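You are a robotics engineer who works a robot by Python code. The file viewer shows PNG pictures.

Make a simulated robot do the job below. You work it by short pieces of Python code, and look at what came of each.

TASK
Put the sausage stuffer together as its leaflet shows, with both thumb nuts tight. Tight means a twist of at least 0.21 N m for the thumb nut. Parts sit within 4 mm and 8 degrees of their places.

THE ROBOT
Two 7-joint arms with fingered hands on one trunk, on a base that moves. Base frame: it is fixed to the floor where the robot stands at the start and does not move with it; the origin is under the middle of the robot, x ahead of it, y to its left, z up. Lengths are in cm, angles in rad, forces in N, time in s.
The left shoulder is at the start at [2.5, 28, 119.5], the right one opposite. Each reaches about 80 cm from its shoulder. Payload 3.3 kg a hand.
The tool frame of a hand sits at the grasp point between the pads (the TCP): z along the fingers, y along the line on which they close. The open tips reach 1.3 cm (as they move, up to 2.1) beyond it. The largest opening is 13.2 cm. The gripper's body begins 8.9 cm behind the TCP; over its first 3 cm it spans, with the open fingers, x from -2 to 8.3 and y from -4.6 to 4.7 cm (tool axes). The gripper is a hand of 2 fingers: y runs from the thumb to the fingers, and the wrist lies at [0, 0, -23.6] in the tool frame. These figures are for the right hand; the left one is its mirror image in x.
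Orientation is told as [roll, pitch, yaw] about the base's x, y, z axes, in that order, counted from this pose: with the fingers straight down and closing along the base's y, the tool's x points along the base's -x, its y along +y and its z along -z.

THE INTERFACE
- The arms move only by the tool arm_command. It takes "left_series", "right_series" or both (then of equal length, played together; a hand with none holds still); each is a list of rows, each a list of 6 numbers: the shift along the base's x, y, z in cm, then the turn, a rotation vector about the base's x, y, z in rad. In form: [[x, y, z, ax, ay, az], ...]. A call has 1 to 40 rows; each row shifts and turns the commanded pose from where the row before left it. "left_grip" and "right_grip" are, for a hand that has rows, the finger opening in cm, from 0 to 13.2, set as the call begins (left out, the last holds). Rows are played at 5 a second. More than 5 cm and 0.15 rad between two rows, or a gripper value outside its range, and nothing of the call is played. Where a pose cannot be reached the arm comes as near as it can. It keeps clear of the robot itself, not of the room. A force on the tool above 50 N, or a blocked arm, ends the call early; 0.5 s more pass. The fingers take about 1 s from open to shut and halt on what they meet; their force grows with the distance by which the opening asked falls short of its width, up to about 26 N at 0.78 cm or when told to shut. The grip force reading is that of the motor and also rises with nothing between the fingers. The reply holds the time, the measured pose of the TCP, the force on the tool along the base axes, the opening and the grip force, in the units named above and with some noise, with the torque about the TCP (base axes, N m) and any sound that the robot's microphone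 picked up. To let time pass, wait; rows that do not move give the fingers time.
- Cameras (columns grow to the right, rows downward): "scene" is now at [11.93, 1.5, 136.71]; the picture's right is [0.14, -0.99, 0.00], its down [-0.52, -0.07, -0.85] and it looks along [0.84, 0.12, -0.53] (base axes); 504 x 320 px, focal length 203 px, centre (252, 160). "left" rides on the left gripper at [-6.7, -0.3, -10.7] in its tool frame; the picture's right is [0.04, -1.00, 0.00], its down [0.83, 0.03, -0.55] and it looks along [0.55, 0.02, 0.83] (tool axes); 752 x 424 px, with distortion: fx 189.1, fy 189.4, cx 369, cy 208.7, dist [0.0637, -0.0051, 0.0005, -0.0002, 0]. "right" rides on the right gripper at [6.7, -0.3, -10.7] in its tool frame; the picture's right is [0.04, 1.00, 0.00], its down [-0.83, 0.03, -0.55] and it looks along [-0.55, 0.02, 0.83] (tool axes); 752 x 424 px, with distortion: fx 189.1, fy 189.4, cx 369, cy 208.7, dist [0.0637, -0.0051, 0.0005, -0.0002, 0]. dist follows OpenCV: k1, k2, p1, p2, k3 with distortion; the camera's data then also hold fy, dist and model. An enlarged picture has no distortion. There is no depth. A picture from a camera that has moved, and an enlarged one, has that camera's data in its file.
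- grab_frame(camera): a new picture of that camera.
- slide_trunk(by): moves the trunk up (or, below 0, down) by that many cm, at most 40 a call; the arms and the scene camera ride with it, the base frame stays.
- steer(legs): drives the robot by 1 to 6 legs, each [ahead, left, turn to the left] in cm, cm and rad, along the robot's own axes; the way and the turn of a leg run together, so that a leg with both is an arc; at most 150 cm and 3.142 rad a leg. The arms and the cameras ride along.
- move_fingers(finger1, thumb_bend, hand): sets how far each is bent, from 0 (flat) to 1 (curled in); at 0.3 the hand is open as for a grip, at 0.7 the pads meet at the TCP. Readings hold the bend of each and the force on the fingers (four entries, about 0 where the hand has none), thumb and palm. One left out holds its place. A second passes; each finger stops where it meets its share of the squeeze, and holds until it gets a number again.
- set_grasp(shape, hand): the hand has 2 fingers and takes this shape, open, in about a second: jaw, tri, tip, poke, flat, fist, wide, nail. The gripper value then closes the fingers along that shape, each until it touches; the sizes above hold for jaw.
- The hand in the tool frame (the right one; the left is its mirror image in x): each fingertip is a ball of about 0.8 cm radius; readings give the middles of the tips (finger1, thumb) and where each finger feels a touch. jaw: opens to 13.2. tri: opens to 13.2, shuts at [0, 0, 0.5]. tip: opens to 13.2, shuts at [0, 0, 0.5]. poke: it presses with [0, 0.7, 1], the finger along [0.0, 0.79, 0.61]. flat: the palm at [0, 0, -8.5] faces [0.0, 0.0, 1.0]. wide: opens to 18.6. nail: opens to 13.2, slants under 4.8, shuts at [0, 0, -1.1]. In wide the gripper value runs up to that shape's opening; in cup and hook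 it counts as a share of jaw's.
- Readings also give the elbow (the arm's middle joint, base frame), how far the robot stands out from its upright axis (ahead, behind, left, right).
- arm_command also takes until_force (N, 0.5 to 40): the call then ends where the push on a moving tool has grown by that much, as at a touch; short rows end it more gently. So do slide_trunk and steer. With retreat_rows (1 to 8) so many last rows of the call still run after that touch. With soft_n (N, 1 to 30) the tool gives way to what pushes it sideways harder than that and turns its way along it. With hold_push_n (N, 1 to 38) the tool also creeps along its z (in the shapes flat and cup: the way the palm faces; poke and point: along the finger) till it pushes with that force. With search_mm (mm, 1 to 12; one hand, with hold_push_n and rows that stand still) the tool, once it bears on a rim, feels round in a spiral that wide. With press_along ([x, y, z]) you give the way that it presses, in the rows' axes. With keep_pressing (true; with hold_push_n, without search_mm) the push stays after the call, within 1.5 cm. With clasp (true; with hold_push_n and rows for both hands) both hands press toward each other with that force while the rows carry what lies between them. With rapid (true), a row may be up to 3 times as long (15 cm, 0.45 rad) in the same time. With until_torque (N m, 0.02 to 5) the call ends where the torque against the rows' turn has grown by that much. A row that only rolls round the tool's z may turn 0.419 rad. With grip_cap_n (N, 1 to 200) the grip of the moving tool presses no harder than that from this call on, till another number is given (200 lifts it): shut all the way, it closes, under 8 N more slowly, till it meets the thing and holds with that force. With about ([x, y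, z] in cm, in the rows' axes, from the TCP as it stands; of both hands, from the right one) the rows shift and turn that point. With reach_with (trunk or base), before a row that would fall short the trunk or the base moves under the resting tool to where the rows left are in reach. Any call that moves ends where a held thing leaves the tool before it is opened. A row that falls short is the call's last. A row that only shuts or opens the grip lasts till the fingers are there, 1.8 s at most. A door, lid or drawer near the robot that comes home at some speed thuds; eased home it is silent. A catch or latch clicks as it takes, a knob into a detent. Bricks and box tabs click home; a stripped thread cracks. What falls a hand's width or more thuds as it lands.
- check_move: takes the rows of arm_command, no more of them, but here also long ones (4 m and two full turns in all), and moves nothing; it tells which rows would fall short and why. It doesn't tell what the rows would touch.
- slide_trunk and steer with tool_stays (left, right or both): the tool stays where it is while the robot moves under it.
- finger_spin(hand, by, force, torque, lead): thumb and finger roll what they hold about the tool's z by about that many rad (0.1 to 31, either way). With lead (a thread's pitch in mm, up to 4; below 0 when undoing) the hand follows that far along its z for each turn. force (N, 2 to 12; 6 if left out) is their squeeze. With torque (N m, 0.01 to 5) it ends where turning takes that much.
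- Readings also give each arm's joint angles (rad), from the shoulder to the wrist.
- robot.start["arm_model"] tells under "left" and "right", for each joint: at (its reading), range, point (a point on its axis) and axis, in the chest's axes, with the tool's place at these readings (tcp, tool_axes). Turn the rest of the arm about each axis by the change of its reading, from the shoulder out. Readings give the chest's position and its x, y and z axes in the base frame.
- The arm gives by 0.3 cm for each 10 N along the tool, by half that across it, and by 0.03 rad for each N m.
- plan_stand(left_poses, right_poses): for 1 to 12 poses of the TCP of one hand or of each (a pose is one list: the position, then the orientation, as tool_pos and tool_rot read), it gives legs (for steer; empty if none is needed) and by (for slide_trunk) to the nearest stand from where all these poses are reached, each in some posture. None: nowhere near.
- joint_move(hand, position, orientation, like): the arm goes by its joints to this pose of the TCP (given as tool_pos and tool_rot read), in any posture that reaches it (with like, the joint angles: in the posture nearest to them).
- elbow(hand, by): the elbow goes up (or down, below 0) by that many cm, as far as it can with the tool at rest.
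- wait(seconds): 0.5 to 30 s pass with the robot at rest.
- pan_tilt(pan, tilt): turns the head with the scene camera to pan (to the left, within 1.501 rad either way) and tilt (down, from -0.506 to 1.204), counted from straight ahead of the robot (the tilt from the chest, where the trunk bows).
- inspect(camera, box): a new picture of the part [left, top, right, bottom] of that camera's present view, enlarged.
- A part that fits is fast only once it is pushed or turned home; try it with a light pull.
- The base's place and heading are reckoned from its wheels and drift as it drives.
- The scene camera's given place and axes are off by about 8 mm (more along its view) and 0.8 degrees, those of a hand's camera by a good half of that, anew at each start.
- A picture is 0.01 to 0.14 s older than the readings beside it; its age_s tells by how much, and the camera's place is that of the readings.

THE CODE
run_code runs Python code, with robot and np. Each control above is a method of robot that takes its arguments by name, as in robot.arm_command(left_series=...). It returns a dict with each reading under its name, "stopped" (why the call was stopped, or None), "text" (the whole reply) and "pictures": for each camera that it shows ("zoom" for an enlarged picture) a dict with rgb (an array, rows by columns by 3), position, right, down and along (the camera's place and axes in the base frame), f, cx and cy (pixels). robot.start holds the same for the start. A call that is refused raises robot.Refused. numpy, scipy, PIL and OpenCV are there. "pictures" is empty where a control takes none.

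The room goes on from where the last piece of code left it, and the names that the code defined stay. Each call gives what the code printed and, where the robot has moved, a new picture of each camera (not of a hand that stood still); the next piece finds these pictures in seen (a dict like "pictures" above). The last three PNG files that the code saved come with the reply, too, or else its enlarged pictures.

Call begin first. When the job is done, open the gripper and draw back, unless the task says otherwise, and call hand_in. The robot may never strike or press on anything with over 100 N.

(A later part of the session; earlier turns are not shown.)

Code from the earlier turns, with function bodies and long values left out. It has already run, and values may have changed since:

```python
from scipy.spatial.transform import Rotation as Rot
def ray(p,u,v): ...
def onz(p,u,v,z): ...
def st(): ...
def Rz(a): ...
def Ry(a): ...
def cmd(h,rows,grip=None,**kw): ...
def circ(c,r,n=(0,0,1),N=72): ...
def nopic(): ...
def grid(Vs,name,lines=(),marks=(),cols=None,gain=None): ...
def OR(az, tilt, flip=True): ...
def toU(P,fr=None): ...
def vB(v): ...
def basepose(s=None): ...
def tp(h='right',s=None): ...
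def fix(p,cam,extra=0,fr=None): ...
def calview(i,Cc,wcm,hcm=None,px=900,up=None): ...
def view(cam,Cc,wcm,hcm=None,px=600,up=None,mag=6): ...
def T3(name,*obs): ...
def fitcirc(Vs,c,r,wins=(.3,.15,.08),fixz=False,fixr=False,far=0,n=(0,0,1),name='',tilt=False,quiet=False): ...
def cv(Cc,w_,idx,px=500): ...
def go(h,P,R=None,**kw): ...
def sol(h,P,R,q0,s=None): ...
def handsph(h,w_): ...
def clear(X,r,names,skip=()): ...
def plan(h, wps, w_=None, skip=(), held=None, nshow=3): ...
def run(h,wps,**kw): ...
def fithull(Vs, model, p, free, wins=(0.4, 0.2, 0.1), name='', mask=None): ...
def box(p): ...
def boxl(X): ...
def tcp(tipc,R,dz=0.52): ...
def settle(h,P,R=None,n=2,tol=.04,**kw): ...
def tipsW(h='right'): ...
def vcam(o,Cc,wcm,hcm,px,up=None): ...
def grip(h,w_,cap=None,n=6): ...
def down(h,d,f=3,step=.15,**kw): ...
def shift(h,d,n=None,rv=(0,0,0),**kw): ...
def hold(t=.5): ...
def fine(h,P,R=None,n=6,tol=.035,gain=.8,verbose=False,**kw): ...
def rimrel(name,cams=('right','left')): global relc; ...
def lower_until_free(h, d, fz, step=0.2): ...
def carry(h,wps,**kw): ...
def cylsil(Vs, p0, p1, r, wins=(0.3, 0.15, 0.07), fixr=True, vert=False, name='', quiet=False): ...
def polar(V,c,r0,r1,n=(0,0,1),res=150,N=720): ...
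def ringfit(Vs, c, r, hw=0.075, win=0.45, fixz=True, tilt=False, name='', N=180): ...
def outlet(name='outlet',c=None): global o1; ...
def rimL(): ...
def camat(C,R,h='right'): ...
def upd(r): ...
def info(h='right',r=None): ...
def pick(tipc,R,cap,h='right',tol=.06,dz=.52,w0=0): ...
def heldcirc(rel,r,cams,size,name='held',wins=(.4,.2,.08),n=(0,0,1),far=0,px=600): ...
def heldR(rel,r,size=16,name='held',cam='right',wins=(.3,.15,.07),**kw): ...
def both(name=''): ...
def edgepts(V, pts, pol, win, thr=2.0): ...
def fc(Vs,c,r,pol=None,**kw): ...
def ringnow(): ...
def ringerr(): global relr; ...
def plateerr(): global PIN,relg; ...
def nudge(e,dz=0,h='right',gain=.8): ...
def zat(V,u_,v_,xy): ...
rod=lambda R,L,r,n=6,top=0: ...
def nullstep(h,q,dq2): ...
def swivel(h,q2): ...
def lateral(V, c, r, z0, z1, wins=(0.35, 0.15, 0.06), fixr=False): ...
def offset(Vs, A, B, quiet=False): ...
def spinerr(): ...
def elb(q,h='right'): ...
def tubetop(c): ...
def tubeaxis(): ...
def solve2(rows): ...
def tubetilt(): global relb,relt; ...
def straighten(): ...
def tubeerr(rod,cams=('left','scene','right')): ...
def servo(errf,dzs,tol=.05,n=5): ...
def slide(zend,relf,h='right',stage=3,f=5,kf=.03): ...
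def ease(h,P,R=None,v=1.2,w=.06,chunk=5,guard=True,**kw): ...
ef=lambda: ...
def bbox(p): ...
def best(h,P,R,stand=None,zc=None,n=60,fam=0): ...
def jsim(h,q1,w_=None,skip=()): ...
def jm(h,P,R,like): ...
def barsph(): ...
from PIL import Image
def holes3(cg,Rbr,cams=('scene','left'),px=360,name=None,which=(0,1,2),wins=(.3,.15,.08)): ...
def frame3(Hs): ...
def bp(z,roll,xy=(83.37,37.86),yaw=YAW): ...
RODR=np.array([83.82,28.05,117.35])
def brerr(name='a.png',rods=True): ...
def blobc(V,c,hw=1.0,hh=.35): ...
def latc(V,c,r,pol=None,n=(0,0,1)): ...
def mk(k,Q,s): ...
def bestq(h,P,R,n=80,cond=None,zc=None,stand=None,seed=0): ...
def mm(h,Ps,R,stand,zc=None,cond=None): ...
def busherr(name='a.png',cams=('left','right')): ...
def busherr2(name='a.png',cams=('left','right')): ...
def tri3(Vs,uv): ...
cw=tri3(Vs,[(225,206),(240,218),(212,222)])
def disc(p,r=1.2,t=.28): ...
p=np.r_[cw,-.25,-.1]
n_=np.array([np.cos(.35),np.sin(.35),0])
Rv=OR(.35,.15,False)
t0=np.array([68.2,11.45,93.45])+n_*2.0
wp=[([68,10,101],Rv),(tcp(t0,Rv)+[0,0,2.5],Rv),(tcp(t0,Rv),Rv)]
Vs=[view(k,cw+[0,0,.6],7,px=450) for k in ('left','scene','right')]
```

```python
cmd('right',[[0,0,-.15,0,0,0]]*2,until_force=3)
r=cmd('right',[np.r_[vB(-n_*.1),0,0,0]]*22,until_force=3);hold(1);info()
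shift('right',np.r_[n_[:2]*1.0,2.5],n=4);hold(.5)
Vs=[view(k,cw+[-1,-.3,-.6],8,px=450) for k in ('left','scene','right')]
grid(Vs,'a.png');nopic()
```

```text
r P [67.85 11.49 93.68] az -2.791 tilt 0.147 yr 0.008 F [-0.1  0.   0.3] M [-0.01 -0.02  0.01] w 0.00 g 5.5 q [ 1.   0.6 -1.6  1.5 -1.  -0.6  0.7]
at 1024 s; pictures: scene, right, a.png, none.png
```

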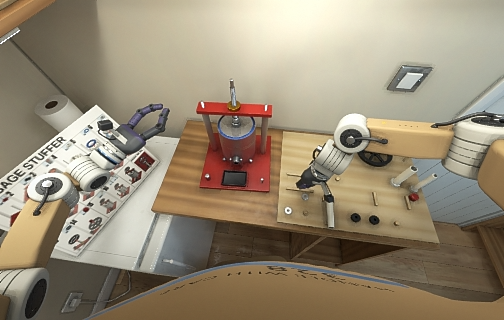

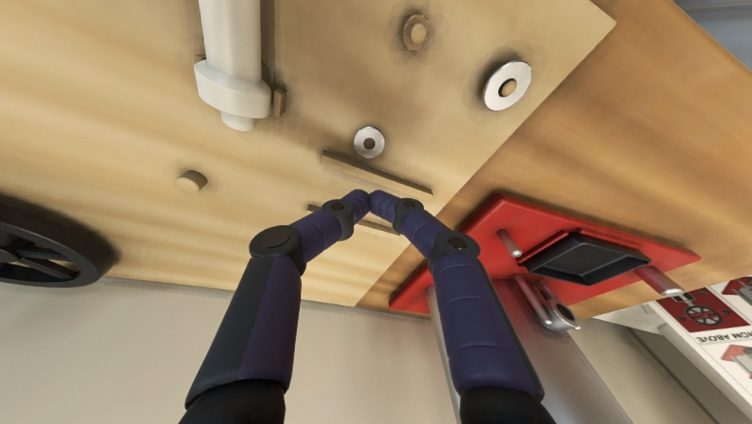

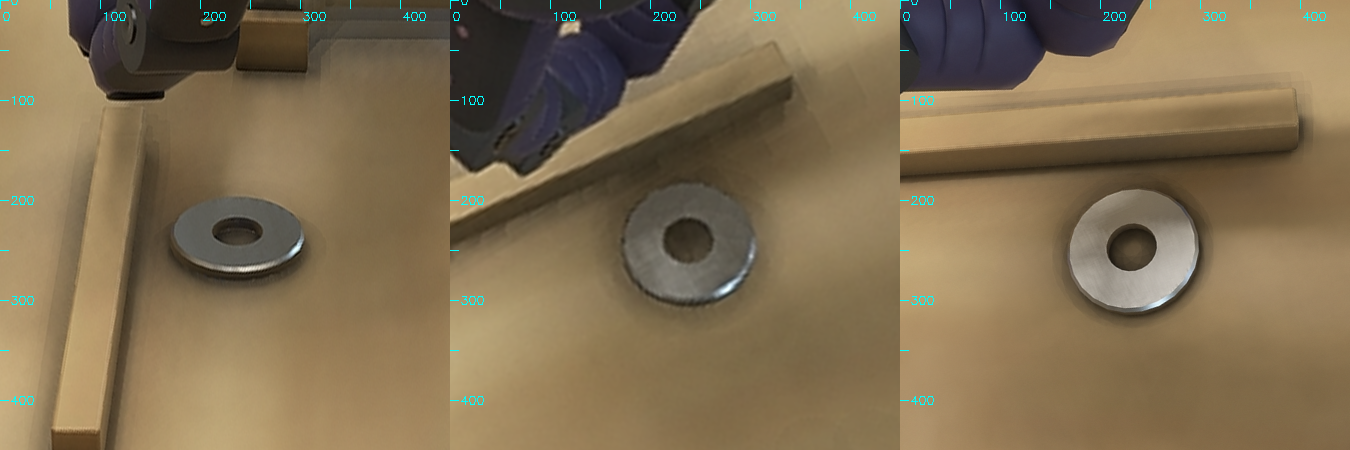

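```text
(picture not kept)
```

```python
carry('right',[([67,11,100],OR(0.1,0,False))],v=1.5)
r=upd(robot.steer(legs=[[1.0,-0.3,.28]],tool_stays='both'));print(r['stopped'],basepose());info('left');info('right')
upd(robot.pan_tilt(pan=-.3,tilt=1.0))
r=upd(robot.set_grasp(shape='nail',hand='right'));print(r['right_width'],r['right_fingertips'])
r=grip('right',3.4,5,6);print(r['right_width'],r['right_fingertips'])
P,R=tp('right')
Vs=[view(k,P,9,px=450) for k in ('left','scene','right')]
grid(Vs,'a.png',marks=[P]);nopic()
```

```text
r P [ 66.87  11.09 100.09] az -3.047 tilt 0.006 yr 0.006 F [-0.3 -0.1  0.6] M [-0.01 -0.01  0.04] w 0.00 g 6.1 q [ 1.2  0.5 -1.6  1.6 -1.3 -0.4  1.2]
None [28.82 25.84  0.5 ]
l P [ 75.86  56.57 119.65] az -0.548 tilt 1.703 yr -0.005 F [-0.3  0.4 -0.7] M [-0.   -0.01  0.02] w 0.98 g 0.0 q [ 0.6  0.2 -0.4  0.9 -0.8  0.5  1.7]
r P [67.03 11.   99.96] az -3.043 tilt 0.002 yr 0.002 F [-0.5 -0.4  0.3] M [ 0.01 -0.03 -0.01] w 0.00 g 6.1 q [ 1.   0.9 -1.6  2.  -1.3 -0.5  1.4]
12.27 [[0.0, 7.0, 0.7], [0.04, -7.03, 0.65]]
3.55 [[-0.04, 2.52, -1.13], [-0.01, -2.59, -1.08]]
at 1035 s; pictures: scene, right, a.png, none.png
```

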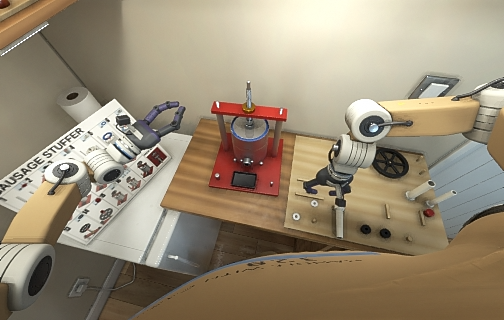

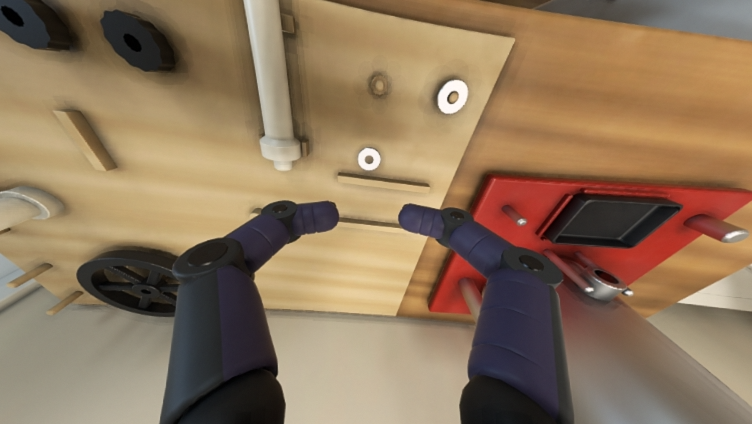

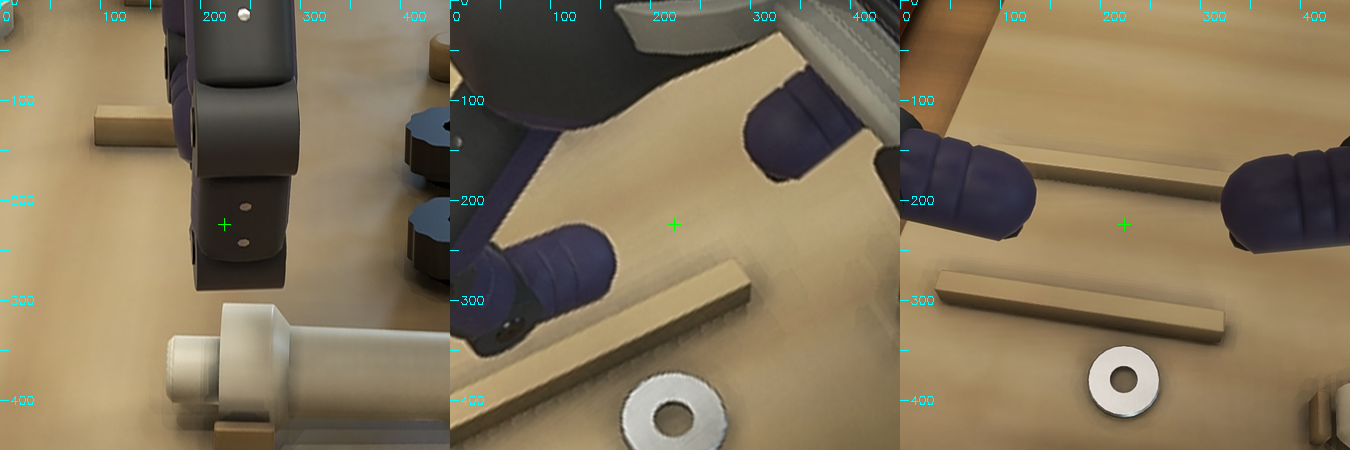

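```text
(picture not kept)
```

```python
Vs=[view(k,[66.9,11.1,91.1],5,px=450) for k in ('left','scene','right')]
cw,rw=fc(Vs,[66.9,11.1,91.1],.45,None,name='hole')
upd(robot.set_grasp(shape='jaw',hand='right'));grip('right',2.8,2,6)
Rv=OR(0,0,False)
carry('right',[(np.r_[cw[:2],94.2],Rv)],v=1.0);fine('right',np.r_[cw[:2],93.6],Rv,n=3,tol=.06)
r=down('right',2,f=2,step=.1);hold(.5);info();print(tipsW())
Vs=[view(k,cw+[0,0,.5],7,px=450) for k in ('left','scene','right')]
grid(Vs,'a.png');nopic()
```

```text
hole         [66.93 11.12 91.  ] r 0.454 med 0.009 n 228 
r P [66.84 11.13 94.12] az 3.139 tilt 0.004 yr 0.001 F [ 0.4 -0.4 -0.1] M [ 0.01 -0.    0.01] w 2.93 g 0.2 q [ 0.9  0.9 -1.6  1.8 -1.1 -0.5  1.3]
  >> t=1048.3 stopped in row 16 (right hand): the force on the tool changed by as much as was asked; the commanded pose now lies on the row's line, as far along as the tool got
r P [66.92 11.17 92.22] az 3.138 tilt 0.001 yr 0.001 F [-0.4 -0.5  3.1] M [-0.09  0.03 -0.01] w 2.65 g 0.1 q [ 0.8  0.8 -1.6  1.7 -1.  -0.6  1.3]
[[66.91 13.39 91.69]
 [66.93  8.95 91.76]]
at 1049 s; pictures: scene, right, a.png, none.png
```

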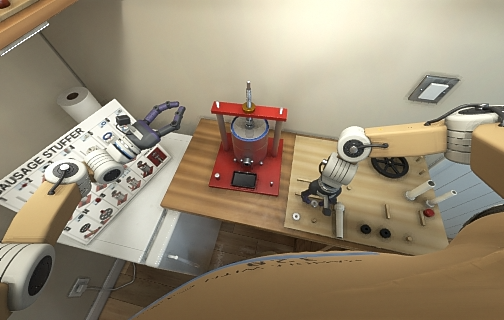

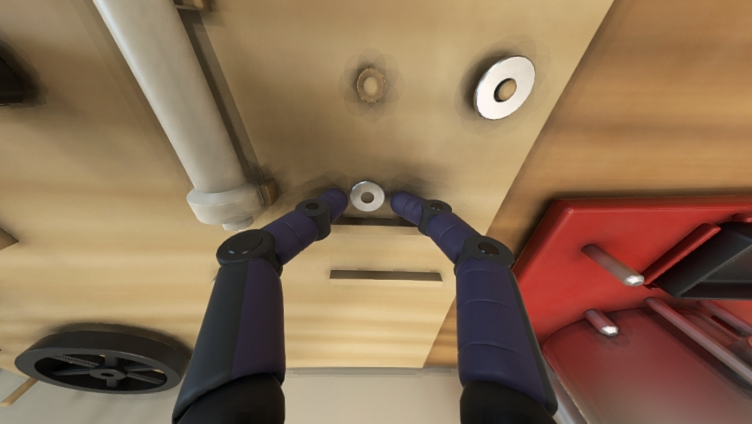

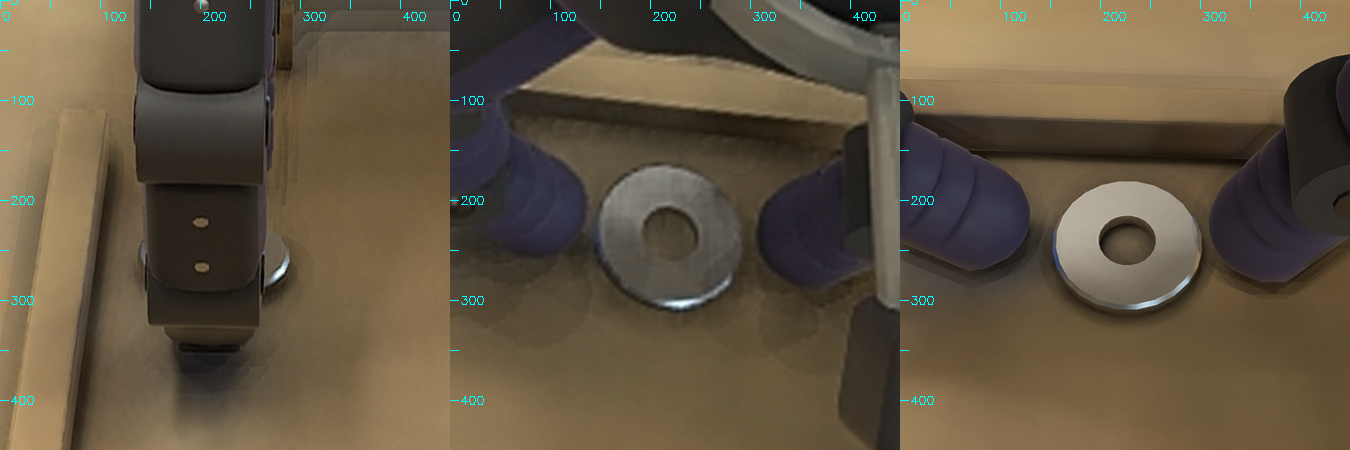

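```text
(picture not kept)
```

```python
cmd('right',[[0,0,.06,0,0,0],[0]*6]);r=grip('right',1.2,2,8);info();print(r['right_finger forces'],r.get('right_touch'))
r=cmd('right',[np.r_[vB([-1.7/20,2.9/20,0]),0,0,0]]*20,until_force=5);info()
Vs=[view(k,[65.2,14,91.3],8,px=450) for k in ('left','scene','right')]
grid(Vs,'a.png');nopic()
```

```text
r P [66.98 11.34 92.26] az 3.140 tilt 0.005 yr 0.005 F [0.9 0.2 0.3] M [-0.01 -0.01  0.01] w 1.39 g 0.1 q [ 0.8  0.8 -1.6  1.7 -1.  -0.6  1.3]
[0.1, 0.1, 0.0, 0.1, 0.2, 0.1] None
r P [65.37 14.22 92.4 ] az 3.140 tilt 0.004 yr 0.003 F [0.  0.  1.9] M [-0.   -0.02  0.02] w 1.19 g 0.2 q [ 0.8  0.7 -1.6  1.7 -1.1 -0.6  1.4]
at 1056 s; pictures: scene, right, a.png, none.png
```

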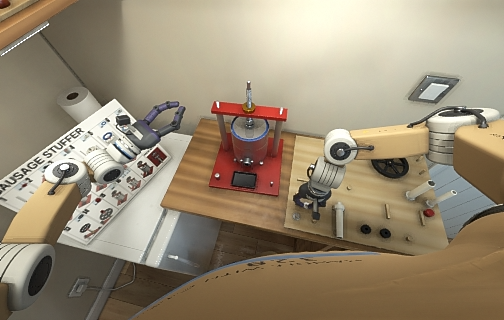

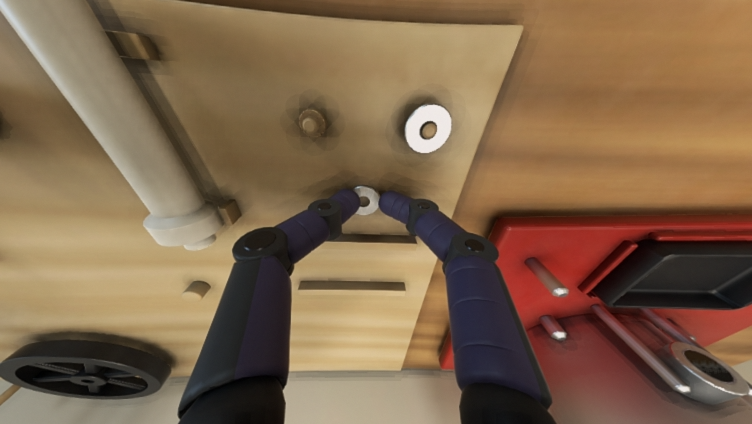

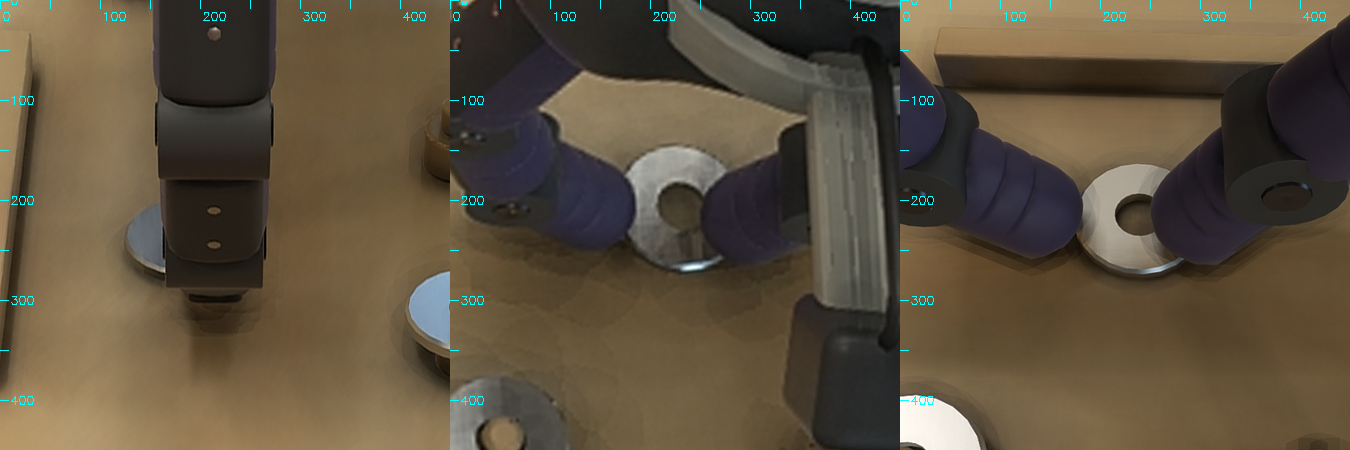

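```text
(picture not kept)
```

```python
grip('right',3,5,3);shift('right',[0,0,6],n=6)
upd(robot.set_grasp(shape='nail',hand='right'));grip('right',3.4,5,6)
Vs=[view(k,[65.5,13.8,91.1],5,px=450) for k in ('left','scene','right')]
cw,rw=fc(Vs,[65.5,13.8,91.0],.45,None,name='hole')
carry('right',[(np.r_[cw[:2],93.0],Rv)],v=1.0,until_force=3);fine('right',np.r_[cw[:2],92.0],Rv,n=3,tol=.05,until_force=3);info();print(tipsW())
Vs=[view(k,cw+[0,0,1],12,px=500) for k in ('left','scene','right')]
grid(Vs,'a.png',lines=[circ(cw,.45)],marks=list(tipsW()));nopic()
```

```text
hole         [65.72 13.7  90.93] r 0.447 med 0.008 n 208 
r P [65.82 13.68 92.92] az -3.138 tilt 0.002 yr -0.000 F [0.  0.1 0.4] M [ 0.04 -0.01  0.  ] w 3.47 g 0.0 q [ 0.9  0.8 -1.7  1.8 -1.1 -0.6  1.4]
r P [65.66 13.6  91.98] az 3.135 tilt 0.001 yr 0.001 F [-0.1  0.2  0. ] M [-0.02  0.03 -0.01] w 3.47 g 0.0 q [ 0.9  0.7 -1.7  1.7 -1.  -0.6  1.4]
[[65.65 16.11 93.11]
 [65.64 11.   93.09]]
at 1069 s; pictures: scene, right, a.png, none.png
```

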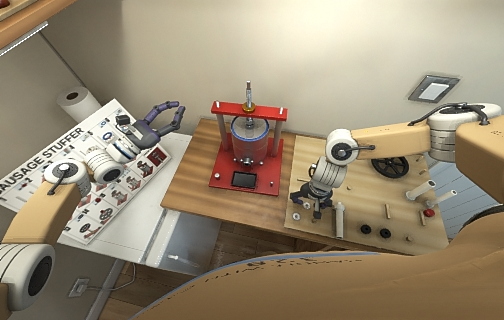

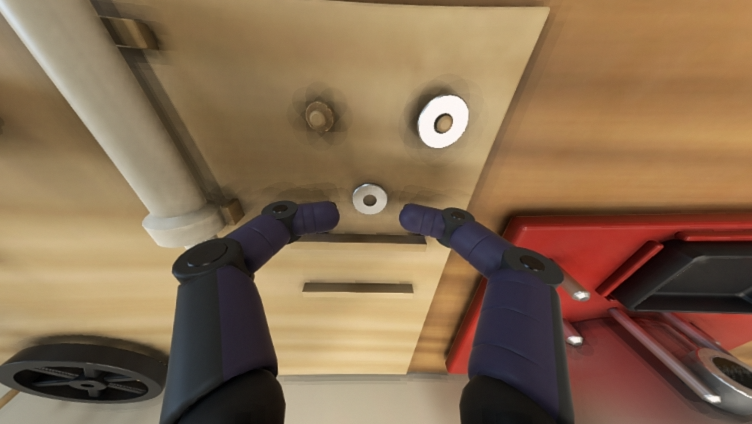

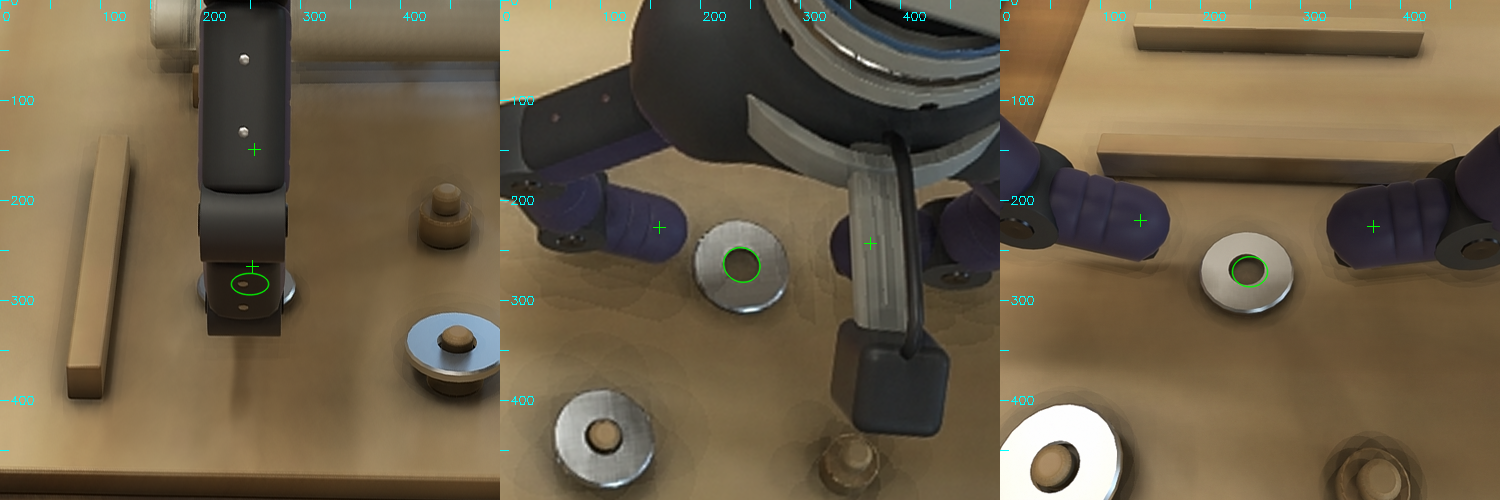

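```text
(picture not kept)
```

```python
r=down('right',1.8,f=3,step=.12);info()
r=cmd('right',[[0]*6]*5,hold_push_n=3);info()
r=cmd('right',[[0]*6]*12,grip=0,grip_cap_n=5,hold_push_n=3);info();print(r['right_finger forces'],r.get('right_touch'),r['right_fingertips'])
Vs=[view(k,cw+[0,0,.5],7,px=500) for k in ('left','scene','right')]
grid(Vs,'a.png',lines=[circ(cw,.45)]);nopic()
```

```text
>> t=1073.1 stopped in row 16 (right hand): the force on the tool changed by as much as was asked; the commanded pose now lies on the row's line, as far along as the tool got
r P [65.9  13.68 90.52] az 3.135 tilt 0.001 yr 0.001 F [-0.7  0.5  2.4] M [ 0.02 -0.01 -0.01] w 3.44 g 0.0 q [ 0.8  0.7 -1.7  1.7 -1.  -0.6  1.3]
r P [65.9  13.68 90.51] az 3.135 tilt 0.001 yr 0.001 F [-0.6  0.1  4.5] M [ 0.06 -0.02  0.02] w 3.39 g 0.1 q [ 0.8  0.7 -1.7  1.7 -1.  -0.6  1.3]
r P [65.78 13.61 90.6 ] az 3.135 tilt 0.001 yr -0.001 F [-1.  -1.3  4.1] M [0. 0. 0.] w 1.45 g 4.7 q [ 0.9  0.7 -1.7  1.7 -1.  -0.6  1.3]
[6.0, 0.1, 0.0, 0.0, 6.9, 0.1] [[-0.25, 0.7, -0.38], [0.16, -1.62, -0.48]] [[-0.02, 1.22, -1.17], [0.03, -2.19, -1.09]]
at 1077 s; pictures: scene, right, a.png, none.png
```

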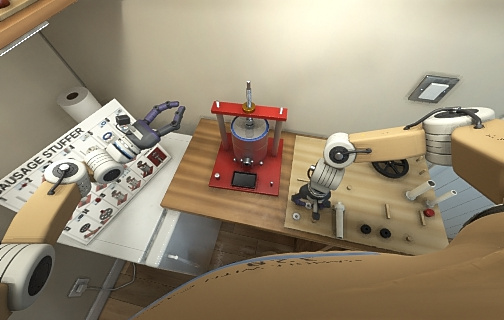

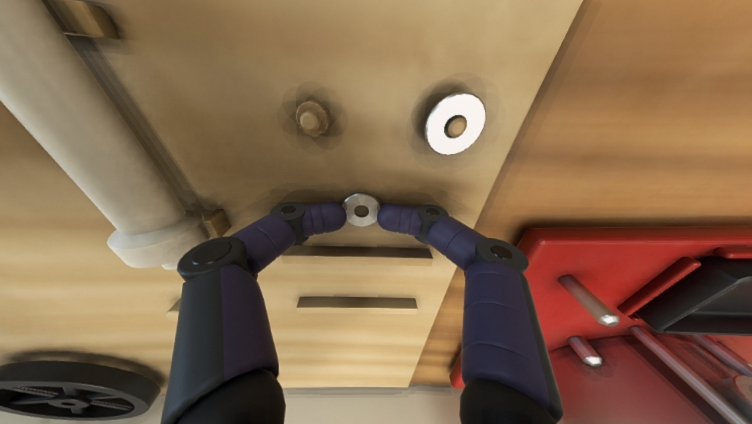

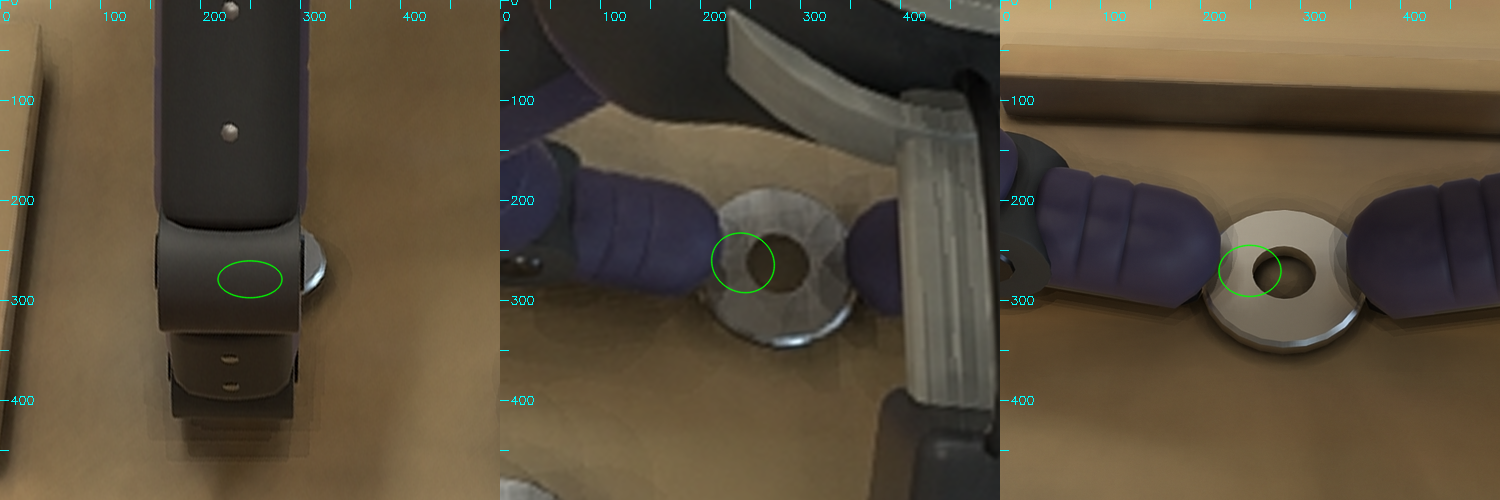

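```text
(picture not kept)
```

```python
cmd('right',[[0,0,.15,0,0,0]]*2,grip=3.0);grip('right',3.0,5,3)
Vs=[view(k,cw+[0,-.4,.3],7,px=500) for k in ('scene','right')]
cw,rw=fc(Vs[1:],cw+[0,-.45,0],.45,None,name='hole',fixz=True)
P,R=tp('right');print(P,tipsW())
cmd('right',[np.r_[vB([-.2,-.35,0])/2,0,0,0]]*2+[[0]*6]);info()
r=cmd('right',[[0]*6]*6,hold_push_n=3);info()
r=cmd('right',[[0]*6]*12,grip=0,grip_cap_n=5,hold_push_n=3);info();print(r['right_finger forces'],r.get('right_touch'),r['right_fingertips'])
Vs=[view(k,cw+[0,0,.5],7,px=500) for k in ('left','scene','right')]
grid(Vs,'a.png',lines=[circ(cw,.45)]);nopic()
```

```text
hole         [65.84 13.32 90.93] r 0.466 med 0.001 n 118 
[65.78 13.81 90.69] [[65.77 16.07 91.81]
 [65.74 11.41 91.77]]
r P [65.41 13.43 90.66] az 3.135 tilt 0.001 yr 0.001 F [-0.3 -0.7 -0.1] M [-0.   -0.02  0.01] w 3.00 g 0.2 q [ 0.8  0.7 -1.7  1.7 -1.  -0.6  1.3]
r P [65.45 13.36 90.43] az 3.135 tilt 0.001 yr -0.001 F [-0.7 -0.4  2.8] M [-0.05  0.02 -0.02] w 3.08 g 0.1 q [ 0.8  0.7 -1.7  1.7 -1.  -0.6  1.3]
r P [65.48 13.36 90.39] az 3.135 tilt 0.001 yr -0.001 F [-0.  -0.2  4.3] M [-0.04 -0.04  0.01] w 1.79 g 5.2 q [ 0.8  0.7 -1.7  1.7 -1.  -0.6  1.3]
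[4.9, 0.0, 0.0, 0.1, 5.2, 0.1] [[-0.36, 0.96, -0.5], [0.12, -1.22, -0.59]] [[0.1, 1.59, -1.15], [0.01, -1.75, -1.19]]
at 1083 s; pictures: scene, right, a.png, none.png
```

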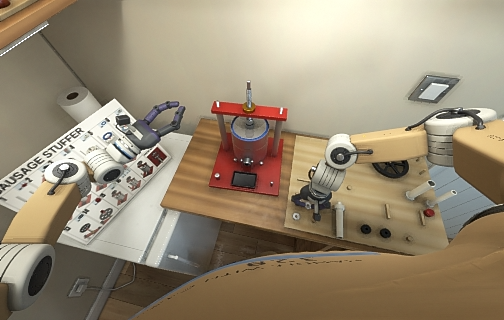

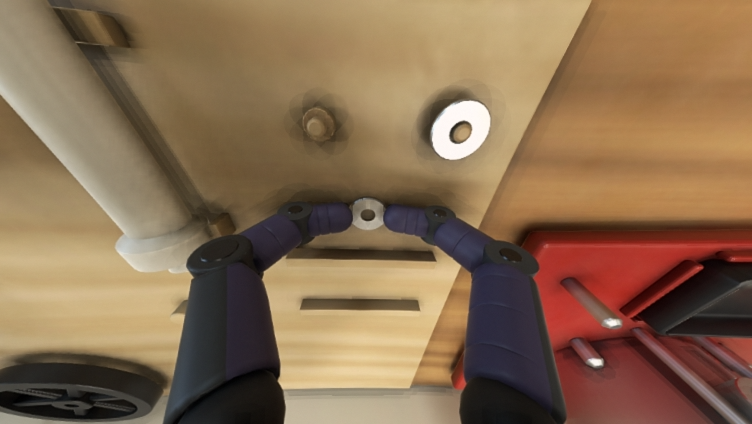

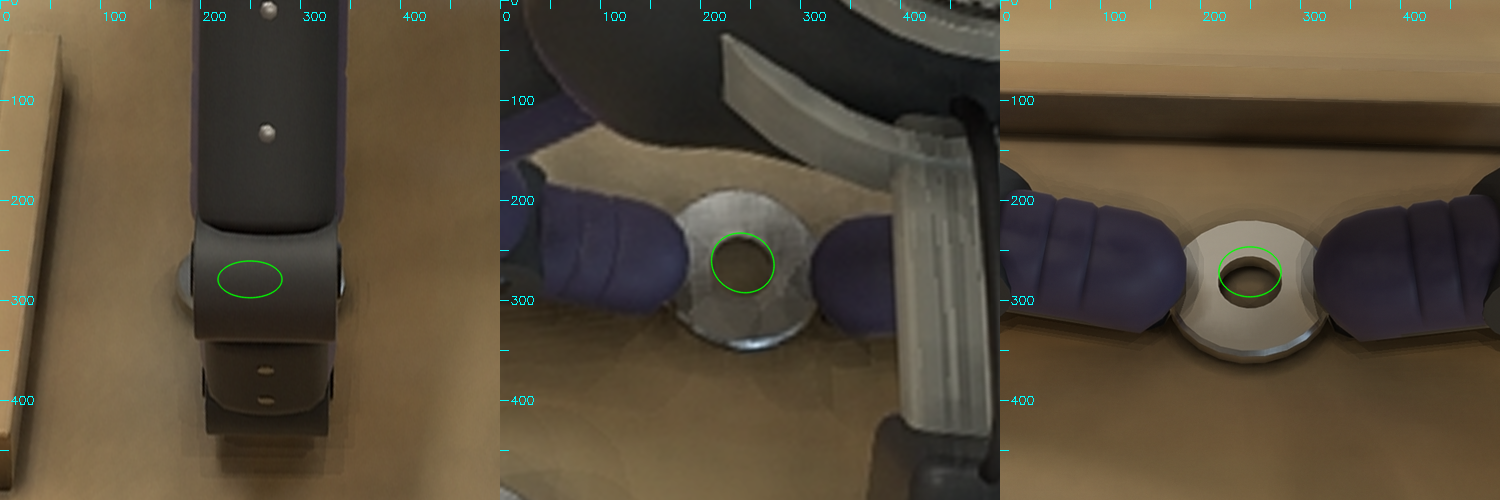

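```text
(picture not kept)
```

```python
cmd('right',[[0,0,.4,0,0,0]]*2+[[0]*6]);ims=[]
def inhand(px=300,w=4.5,z=-.5):
    P,R=tp('right');return view('right',P+R@[0,0,z],w,px=px)
for i in range(4):
    r=st();ims.append(inhand());print(r['t'],r['right_width'],r['right_finger forces'],r.get('right_touch'))
    if i<3:
        cmd('right',[[0,.4,.2,0,0,0]]*2+[[0,-.4,-.2,0,0,0]]*2+[[-.4,0,0,0,0,0]]*2+[[.4,0,0,0,0,0]]*2);hold(5)
grid(ims,'a.png');nopic()
```

```text
1084.0 1.7 [3.2, 0.0, 0.1, 0.0, 3.3, 0.1] [[-0.31, 1.01, -0.32], [0.12, -1.17, -0.44]]
1090.9 1.66 [4.1, 0.0, 0.1, 0.0, 4.1, 0.0] [[-0.16, 1.03, -0.44], [0.07, -1.15, -0.38]]
1098.0 1.59 [4.2, 0.1, 0.0, 0.0, 4.0, 0.0] [[-0.14, 1.0, -0.38], [0.07, -1.17, -0.39]]
1104.9 1.59 [4.1, 0.0, 0.1, 0.0, 4.2, 0.0] [[-0.17, 0.93, -0.43], [0.1, -1.19, -0.41]]
at 1105 s; pictures: scene, right, a.png, none.png
```

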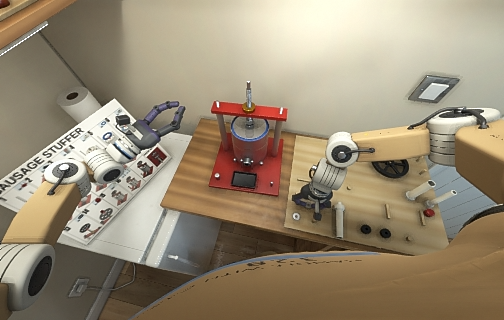

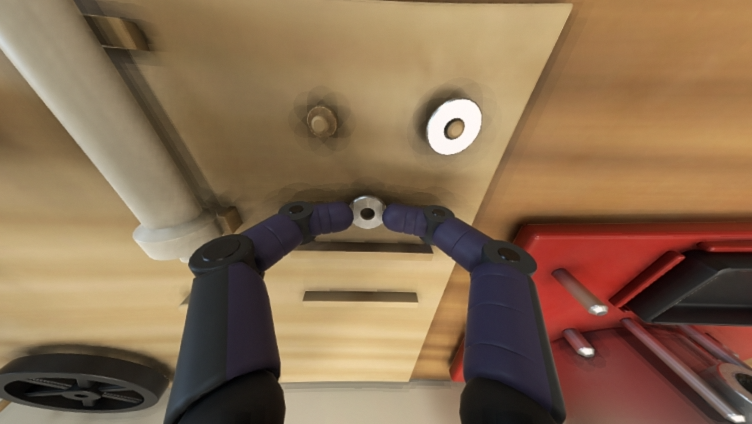

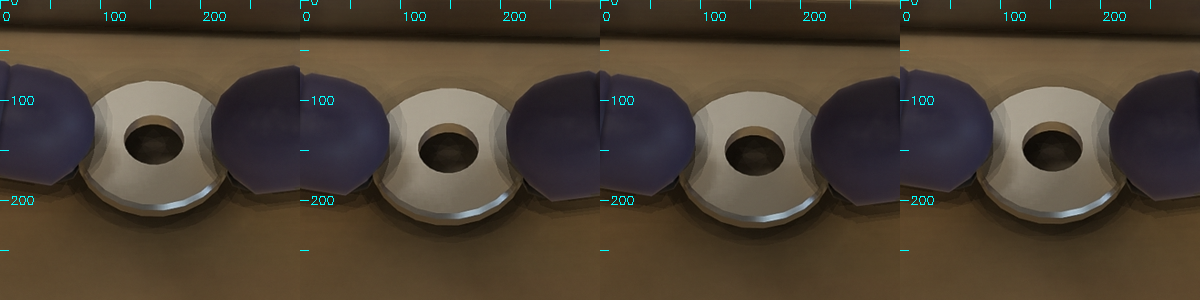

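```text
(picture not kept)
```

```python
_handsph=handsph
def handsph(h,w_):
    S,r,nm=_handsph(h,w_)
    if st()[h+'_shape']=='nail':
        t=w_/2+.8;j2=t+2.6;j1=5.8+w_*.37
        for k,s_ in ((0,1),(6,-1)):
            S[k]=(0,s_*t,-1.15);S[k+1]=(0,s_*j2,-1.5);S[k+2]=(0,s_*(j1+j2)/2,-3.1);S[k+3]=(0,s_*j1,-4.8);S[k+4]=(0,s_*(j1+3)/2,-7)
    return S,r,nm
shift('right',[0,0,2.4],n=3);hold(.5)
P,R=tp('right');V=inhand(450,5)
c,r_=fc([V,view('scene',P+[0,0,.4],5,px=450)],P+[0,-.1,.5],.45,None,name='hole');wrel=R.T@(c-P);print(wrel)
Vs=[view(c_,RODR+[0,0,-1],6,px=450) for c_ in ('left','scene')]
a,b,rr=cylsil(Vs,RODR-[0,.1,1.7],RODR-[0,.1,.3],.39,vert=True,name='rodR');RR=a[:2].copy()
grid([V]+Vs,'a.png',lines=[circ(c,r_),circ(np.r_[RR,117.35],.3)]);nopic()
Rw2=OR(-.3,0,False);Pw=np.r_[RR,118.8]-Rw2@wrel
wp=[(P+[2,0,7],Rv),([73,16,110],Rv),([79,20,118.5],Rw2),(Pw,Rw2)]
plan('right',wp+[(Pw-[0,0,3],Rw2)],w_=1.7,nshow=4)
```

```text
hole         [65.77 13.41 93.77] r 0.467 med 0.009 n 200 
[-0.29 -0.01 -0.18]
rodR       [ 83.77  27.99 115.65] [ 83.77  27.99 117.05] r 0.390 med 0.008 n 26
 -> [ 67.48  13.42 100.59] margin 0.28 [ 1.2  0.8 -1.8  2.  -1.2 -0.4  1.6] table-tip 4.5; noz-mid 4.6; pegR-j1 8.3; shelf-elbow 14.5
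 -> [ 73.  16. 110.] margin 0.23 [ 1.7  0.8 -2.   2.  -1.2 -0.1  1.7] shelf-elbow 5.6; bridge0-j1 8.7; noz-j2 9.4; tubeR-j1 9.9
 -> [ 79.   20.  118.5] margin 0.20 [ 1.9  0.6 -2.1  1.7 -1.3  0.3  1.9] shelf-elbow -0.9; bridge0-j2 4.6; rodR-j2 4.6; tubeR-j2 6.3
 -> [ 83.49  28.08 118.62] margin 0.20 [ 1.8  0.3 -2.1  1.1 -1.3  0.4  1.6] shelf-elbow -0.9; rodR-tip 1.6; spindleA-j1 2.2; bridge0-tip 3.7
 -> [ 83.49  28.08 115.62] margin 0.20 [ 1.8  0.3 -2.1  1.1 -1.3  0.4  1.6] rodR-tip 0.4; bridge0-tip 0.8; bridge1-tip 0.8; bridge2-j2 1.1
  check: every row is in reach
at 1106 s; pictures: scene, right, a.png, none.png
```

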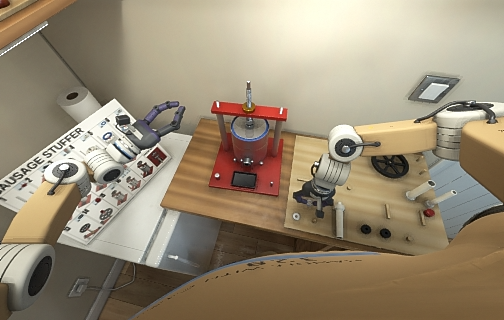

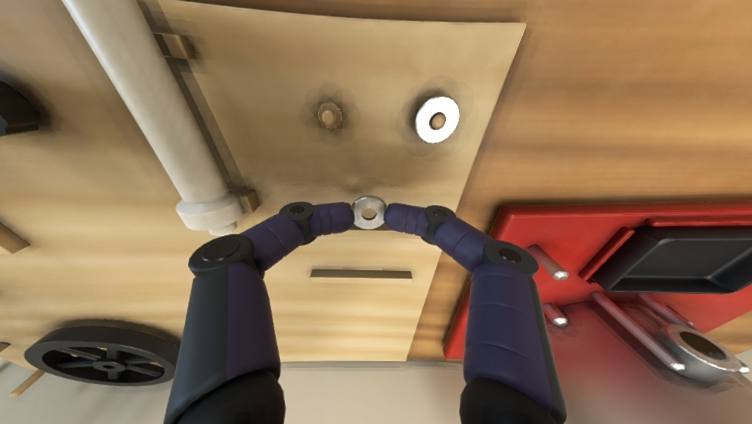

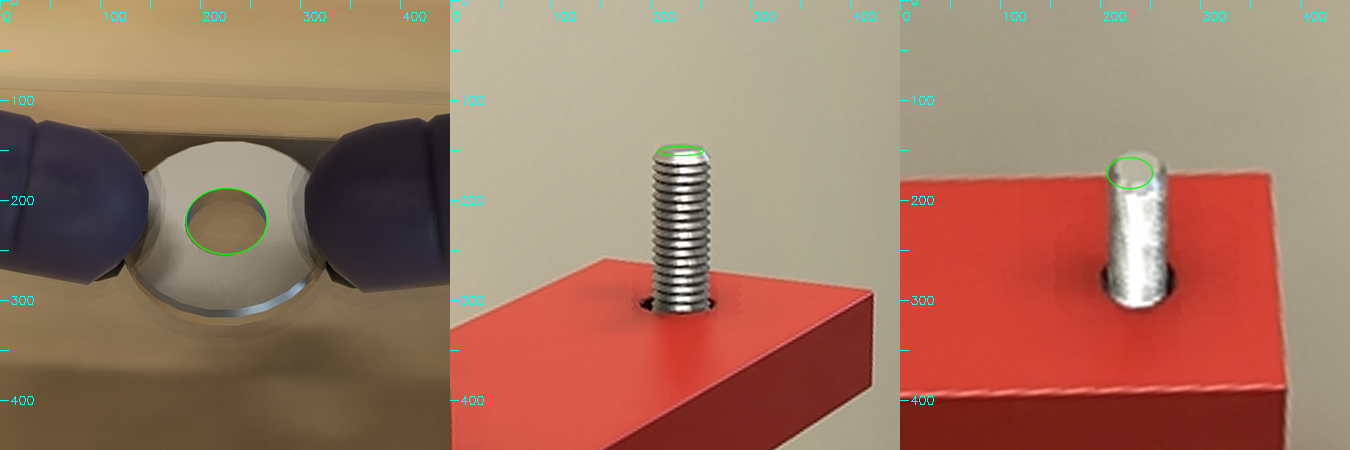

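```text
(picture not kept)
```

```python
wrel=np.array([-.08,-.01,-.5])
for Pq in ([79,20,118.5],[83.6,28,118.6],[83.6,28,116]):
    q,e,m,pts=sol('right',np.array(Pq,float),Rw2,np.array([1.8,.4,-2.1,1.2,-1.3,.4,1.6]));print(q.round(2),m.round(2),pts[3:6].round(1).tolist())
upd(robot.pan_tilt(pan=-.6,tilt=0.0));ps=robot.grab_frame(camera='scene')['pictures']['scene']
Image.fromarray(ps['rgb']).resize((1008,640)).save('a.png');ps=fix(ps,'scene');print(ps['position'])
upd(robot.pan_tilt(pan=-.3,tilt=1.0))
```

```text
[ 1.92  0.6  -2.05  1.68 -1.26  0.25  1.85] 0.2 [[72.6, 1.3, 154.1], [77.2, 20.0, 149.0], [79.0, 20.0, 142.1]]
[ 1.84  0.25 -2.1   1.09 -1.27  0.44  1.64] 0.19 [[71.4, 11.5, 152.7], [80.7, 28.7, 148.6], [83.6, 28.0, 142.2]]
[ 1.76  0.26 -2.07  1.06 -1.26  0.38  1.62] 0.21 [[71.7, 11.6, 150.8], [81.1, 28.6, 146.2], [83.6, 28.0, 139.6]]
[ 40.28  24.8  170.03]
at 1110 s; pictures: scene, a.png
```

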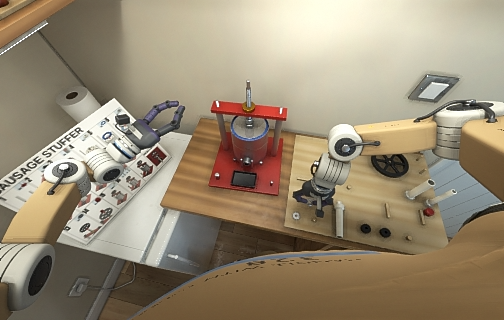

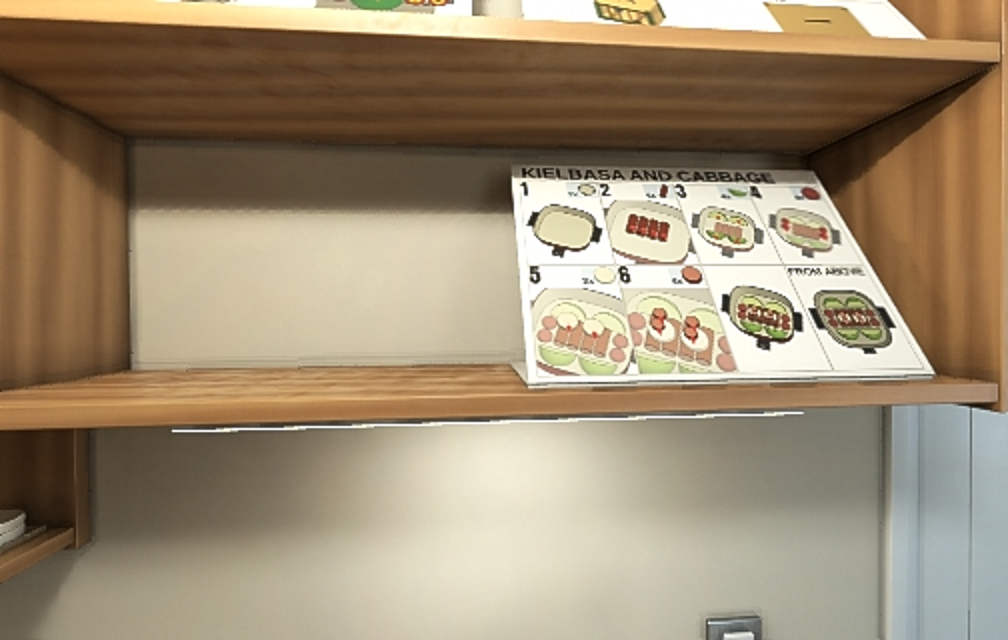

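```python
def onu(p,u,v,U_):
    o,d=ray(p,u,v);return o+d*(U_-o[0])/d[0]
b=onu(ps,130/2,368/2,97.3);print('back top',b,onu(ps,500/2,364/2,97.3))
zt=b[2]
for (x,y) in ((20,397),(500,389),(980,383)):
    f=onz(ps,x/2,y/2,zt);print('front top',f)
    print('  bottom',onu(ps,x/2,{20:429,500:416,980:402}[x]/2,f[0]))
print('strip',[onu(ps,500/2,422/2,u_) for u_ in (74,76,78)])
s=st();print(toU(s['right_elbow']))
```

```text
back top [ 97.3   68.12 163.6 ] [ 97.3   19.98 163.11]
front top [ 77.59  61.62 163.6 ]
  bottom [ 77.59  61.68 160.94]
front top [ 75.35  21.86 163.6 ]
  bottom [ 75.35  21.88 161.25]
front top [ 71.99 -20.45 163.6 ]
  bottom [ 71.99 -20.46 161.92]
strip [array([ 74.  ,  22.  , 161.09]), array([ 76.  ,  21.83, 160.56]), array([ 78.  ,  21.67, 160.03])]
[ 68.29  -5.17 132.1 ]
at 1110 s; pictures: none, as the robot has not moved
```

```python
def lean(R,t,az=1.15): return Rz(az)@Ry(-t)@Rz(-az)@R
def carryE(wps,zmax=153.8,**kw):
    for P,R in wps:
        P0,Ra=tp('right');n=int(max(1,np.ceil(np.linalg.norm(np.array(P)-P0)/4)));rv=Rot.from_matrix(R@Ra.T).as_rotvec()
        for i in range(1,n+1):
            ok=ease('right',P0+(np.array(P)-P0)*i/n,Rot.from_rotvec(rv*i/n).as_matrix()@Ra,guard=False,**kw)
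            s=st();E=toU(s['right_elbow']);q=s['right_joint angles']
            if not ok or (E[2]>zmax and E[0]>66) or q[1]<-.05: print('STOP elbow',E);info();return False
    print('elbow',E);info();return True
Rw3=lean(Rw2,.1);Pw=np.r_[RR,118.6]-Rw3@wrel
wp=[(P+[2,0,7],lean(Rv,.1)),([73,17,109],lean(Rv,.25)),([79,23,117],lean(Rw2,.25)),([81.5,26,118.5],lean(Rw2,.18)),(Pw,Rw3)]
plan('right',wp+[(Pw-[0,0,2.5],Rw3)],w_=1.7,nshow=3)
ok=carryE(wp,v=1.0,w=.04)
P,R=tp('right');c=P+R@wrel
Vs=[view(k,c-[0,0,.7],5,px=450) for k in ('left','scene','right')]
grid(Vs,'a.png',lines=[circ(c,.45),circ(np.r_[RR,117.35],.3)]);nopic()
```

```text
-> [ 67.48  13.42 100.59] margin 0.33 [ 1.1  0.9 -1.7  2.  -1.1 -0.5  1.5] table-tip 4.5; noz-mid 4.5; pegR-j1 8.5
 -> [ 73.  17. 109.] margin 0.33 [ 1.4  1.  -1.7  2.1 -1.1 -0.3  1.5] noz-j2 8.8; bridge0-j1 9.3; shelf-elbow 10.3
 -> [ 79.  23. 117.] margin 0.29 [ 1.7  0.8 -1.8  1.9 -1.2 -0.   1.9] rodR-j2 3.2; shelf-elbow 3.3; bridge0-j2 3.4
 -> [ 81.5  26.  118.5] margin 0.27 [ 1.8  0.6 -1.9  1.6 -1.2  0.1  1.8] shelf-elbow 1.1; rodR-tip 2.2; bridge0-tip 3.6
 -> [ 83.71  28.06 118.1 ] margin 0.24 [ 1.8  0.4 -2.   1.3 -1.2  0.3  1.7] shelf-elbow 1.0; rodR-tip 1.3; spindleA-j1 2.6
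 -> [ 83.71  28.06 115.6 ] margin 0.25 [ 1.7  0.4 -2.   1.2 -1.2  0.2  1.7] rodR-tip 0.3; bridge0-tip 0.6; bridge1-tip 0.9
  check: every row is in reach
elbow [ 72.09   7.29 152.3 ]
r P [ 83.65  28.02 118.28] az 2.843 tilt 0.096 yr 0.096 F [ 0.3 -0.4 -0.1] M [-0.04  0.02  0.02] w 1.64 g 4.9 q [ 1.8  0.4 -2.   1.3 -1.2  0.3  1.7]
at 1127 s; pictures: scene, right, a.png, none.png
```

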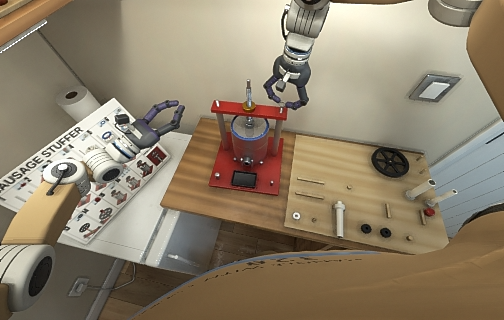

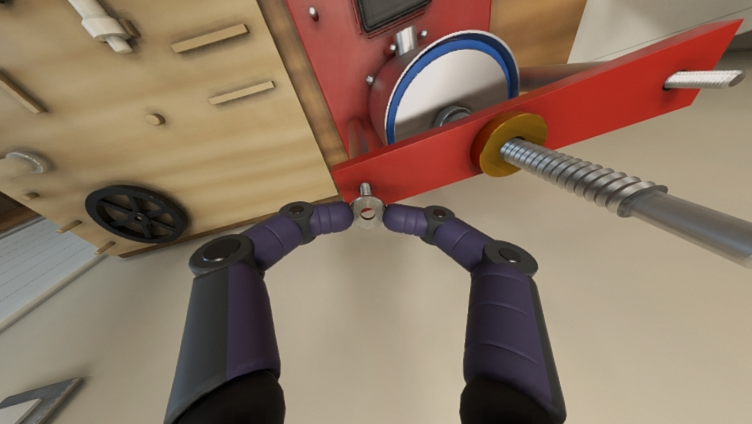

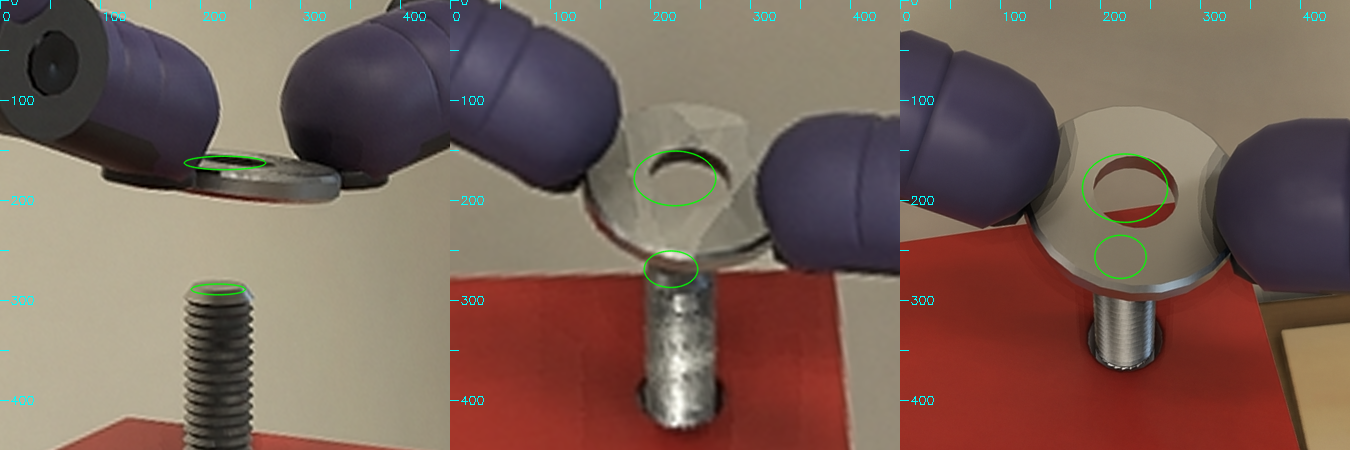

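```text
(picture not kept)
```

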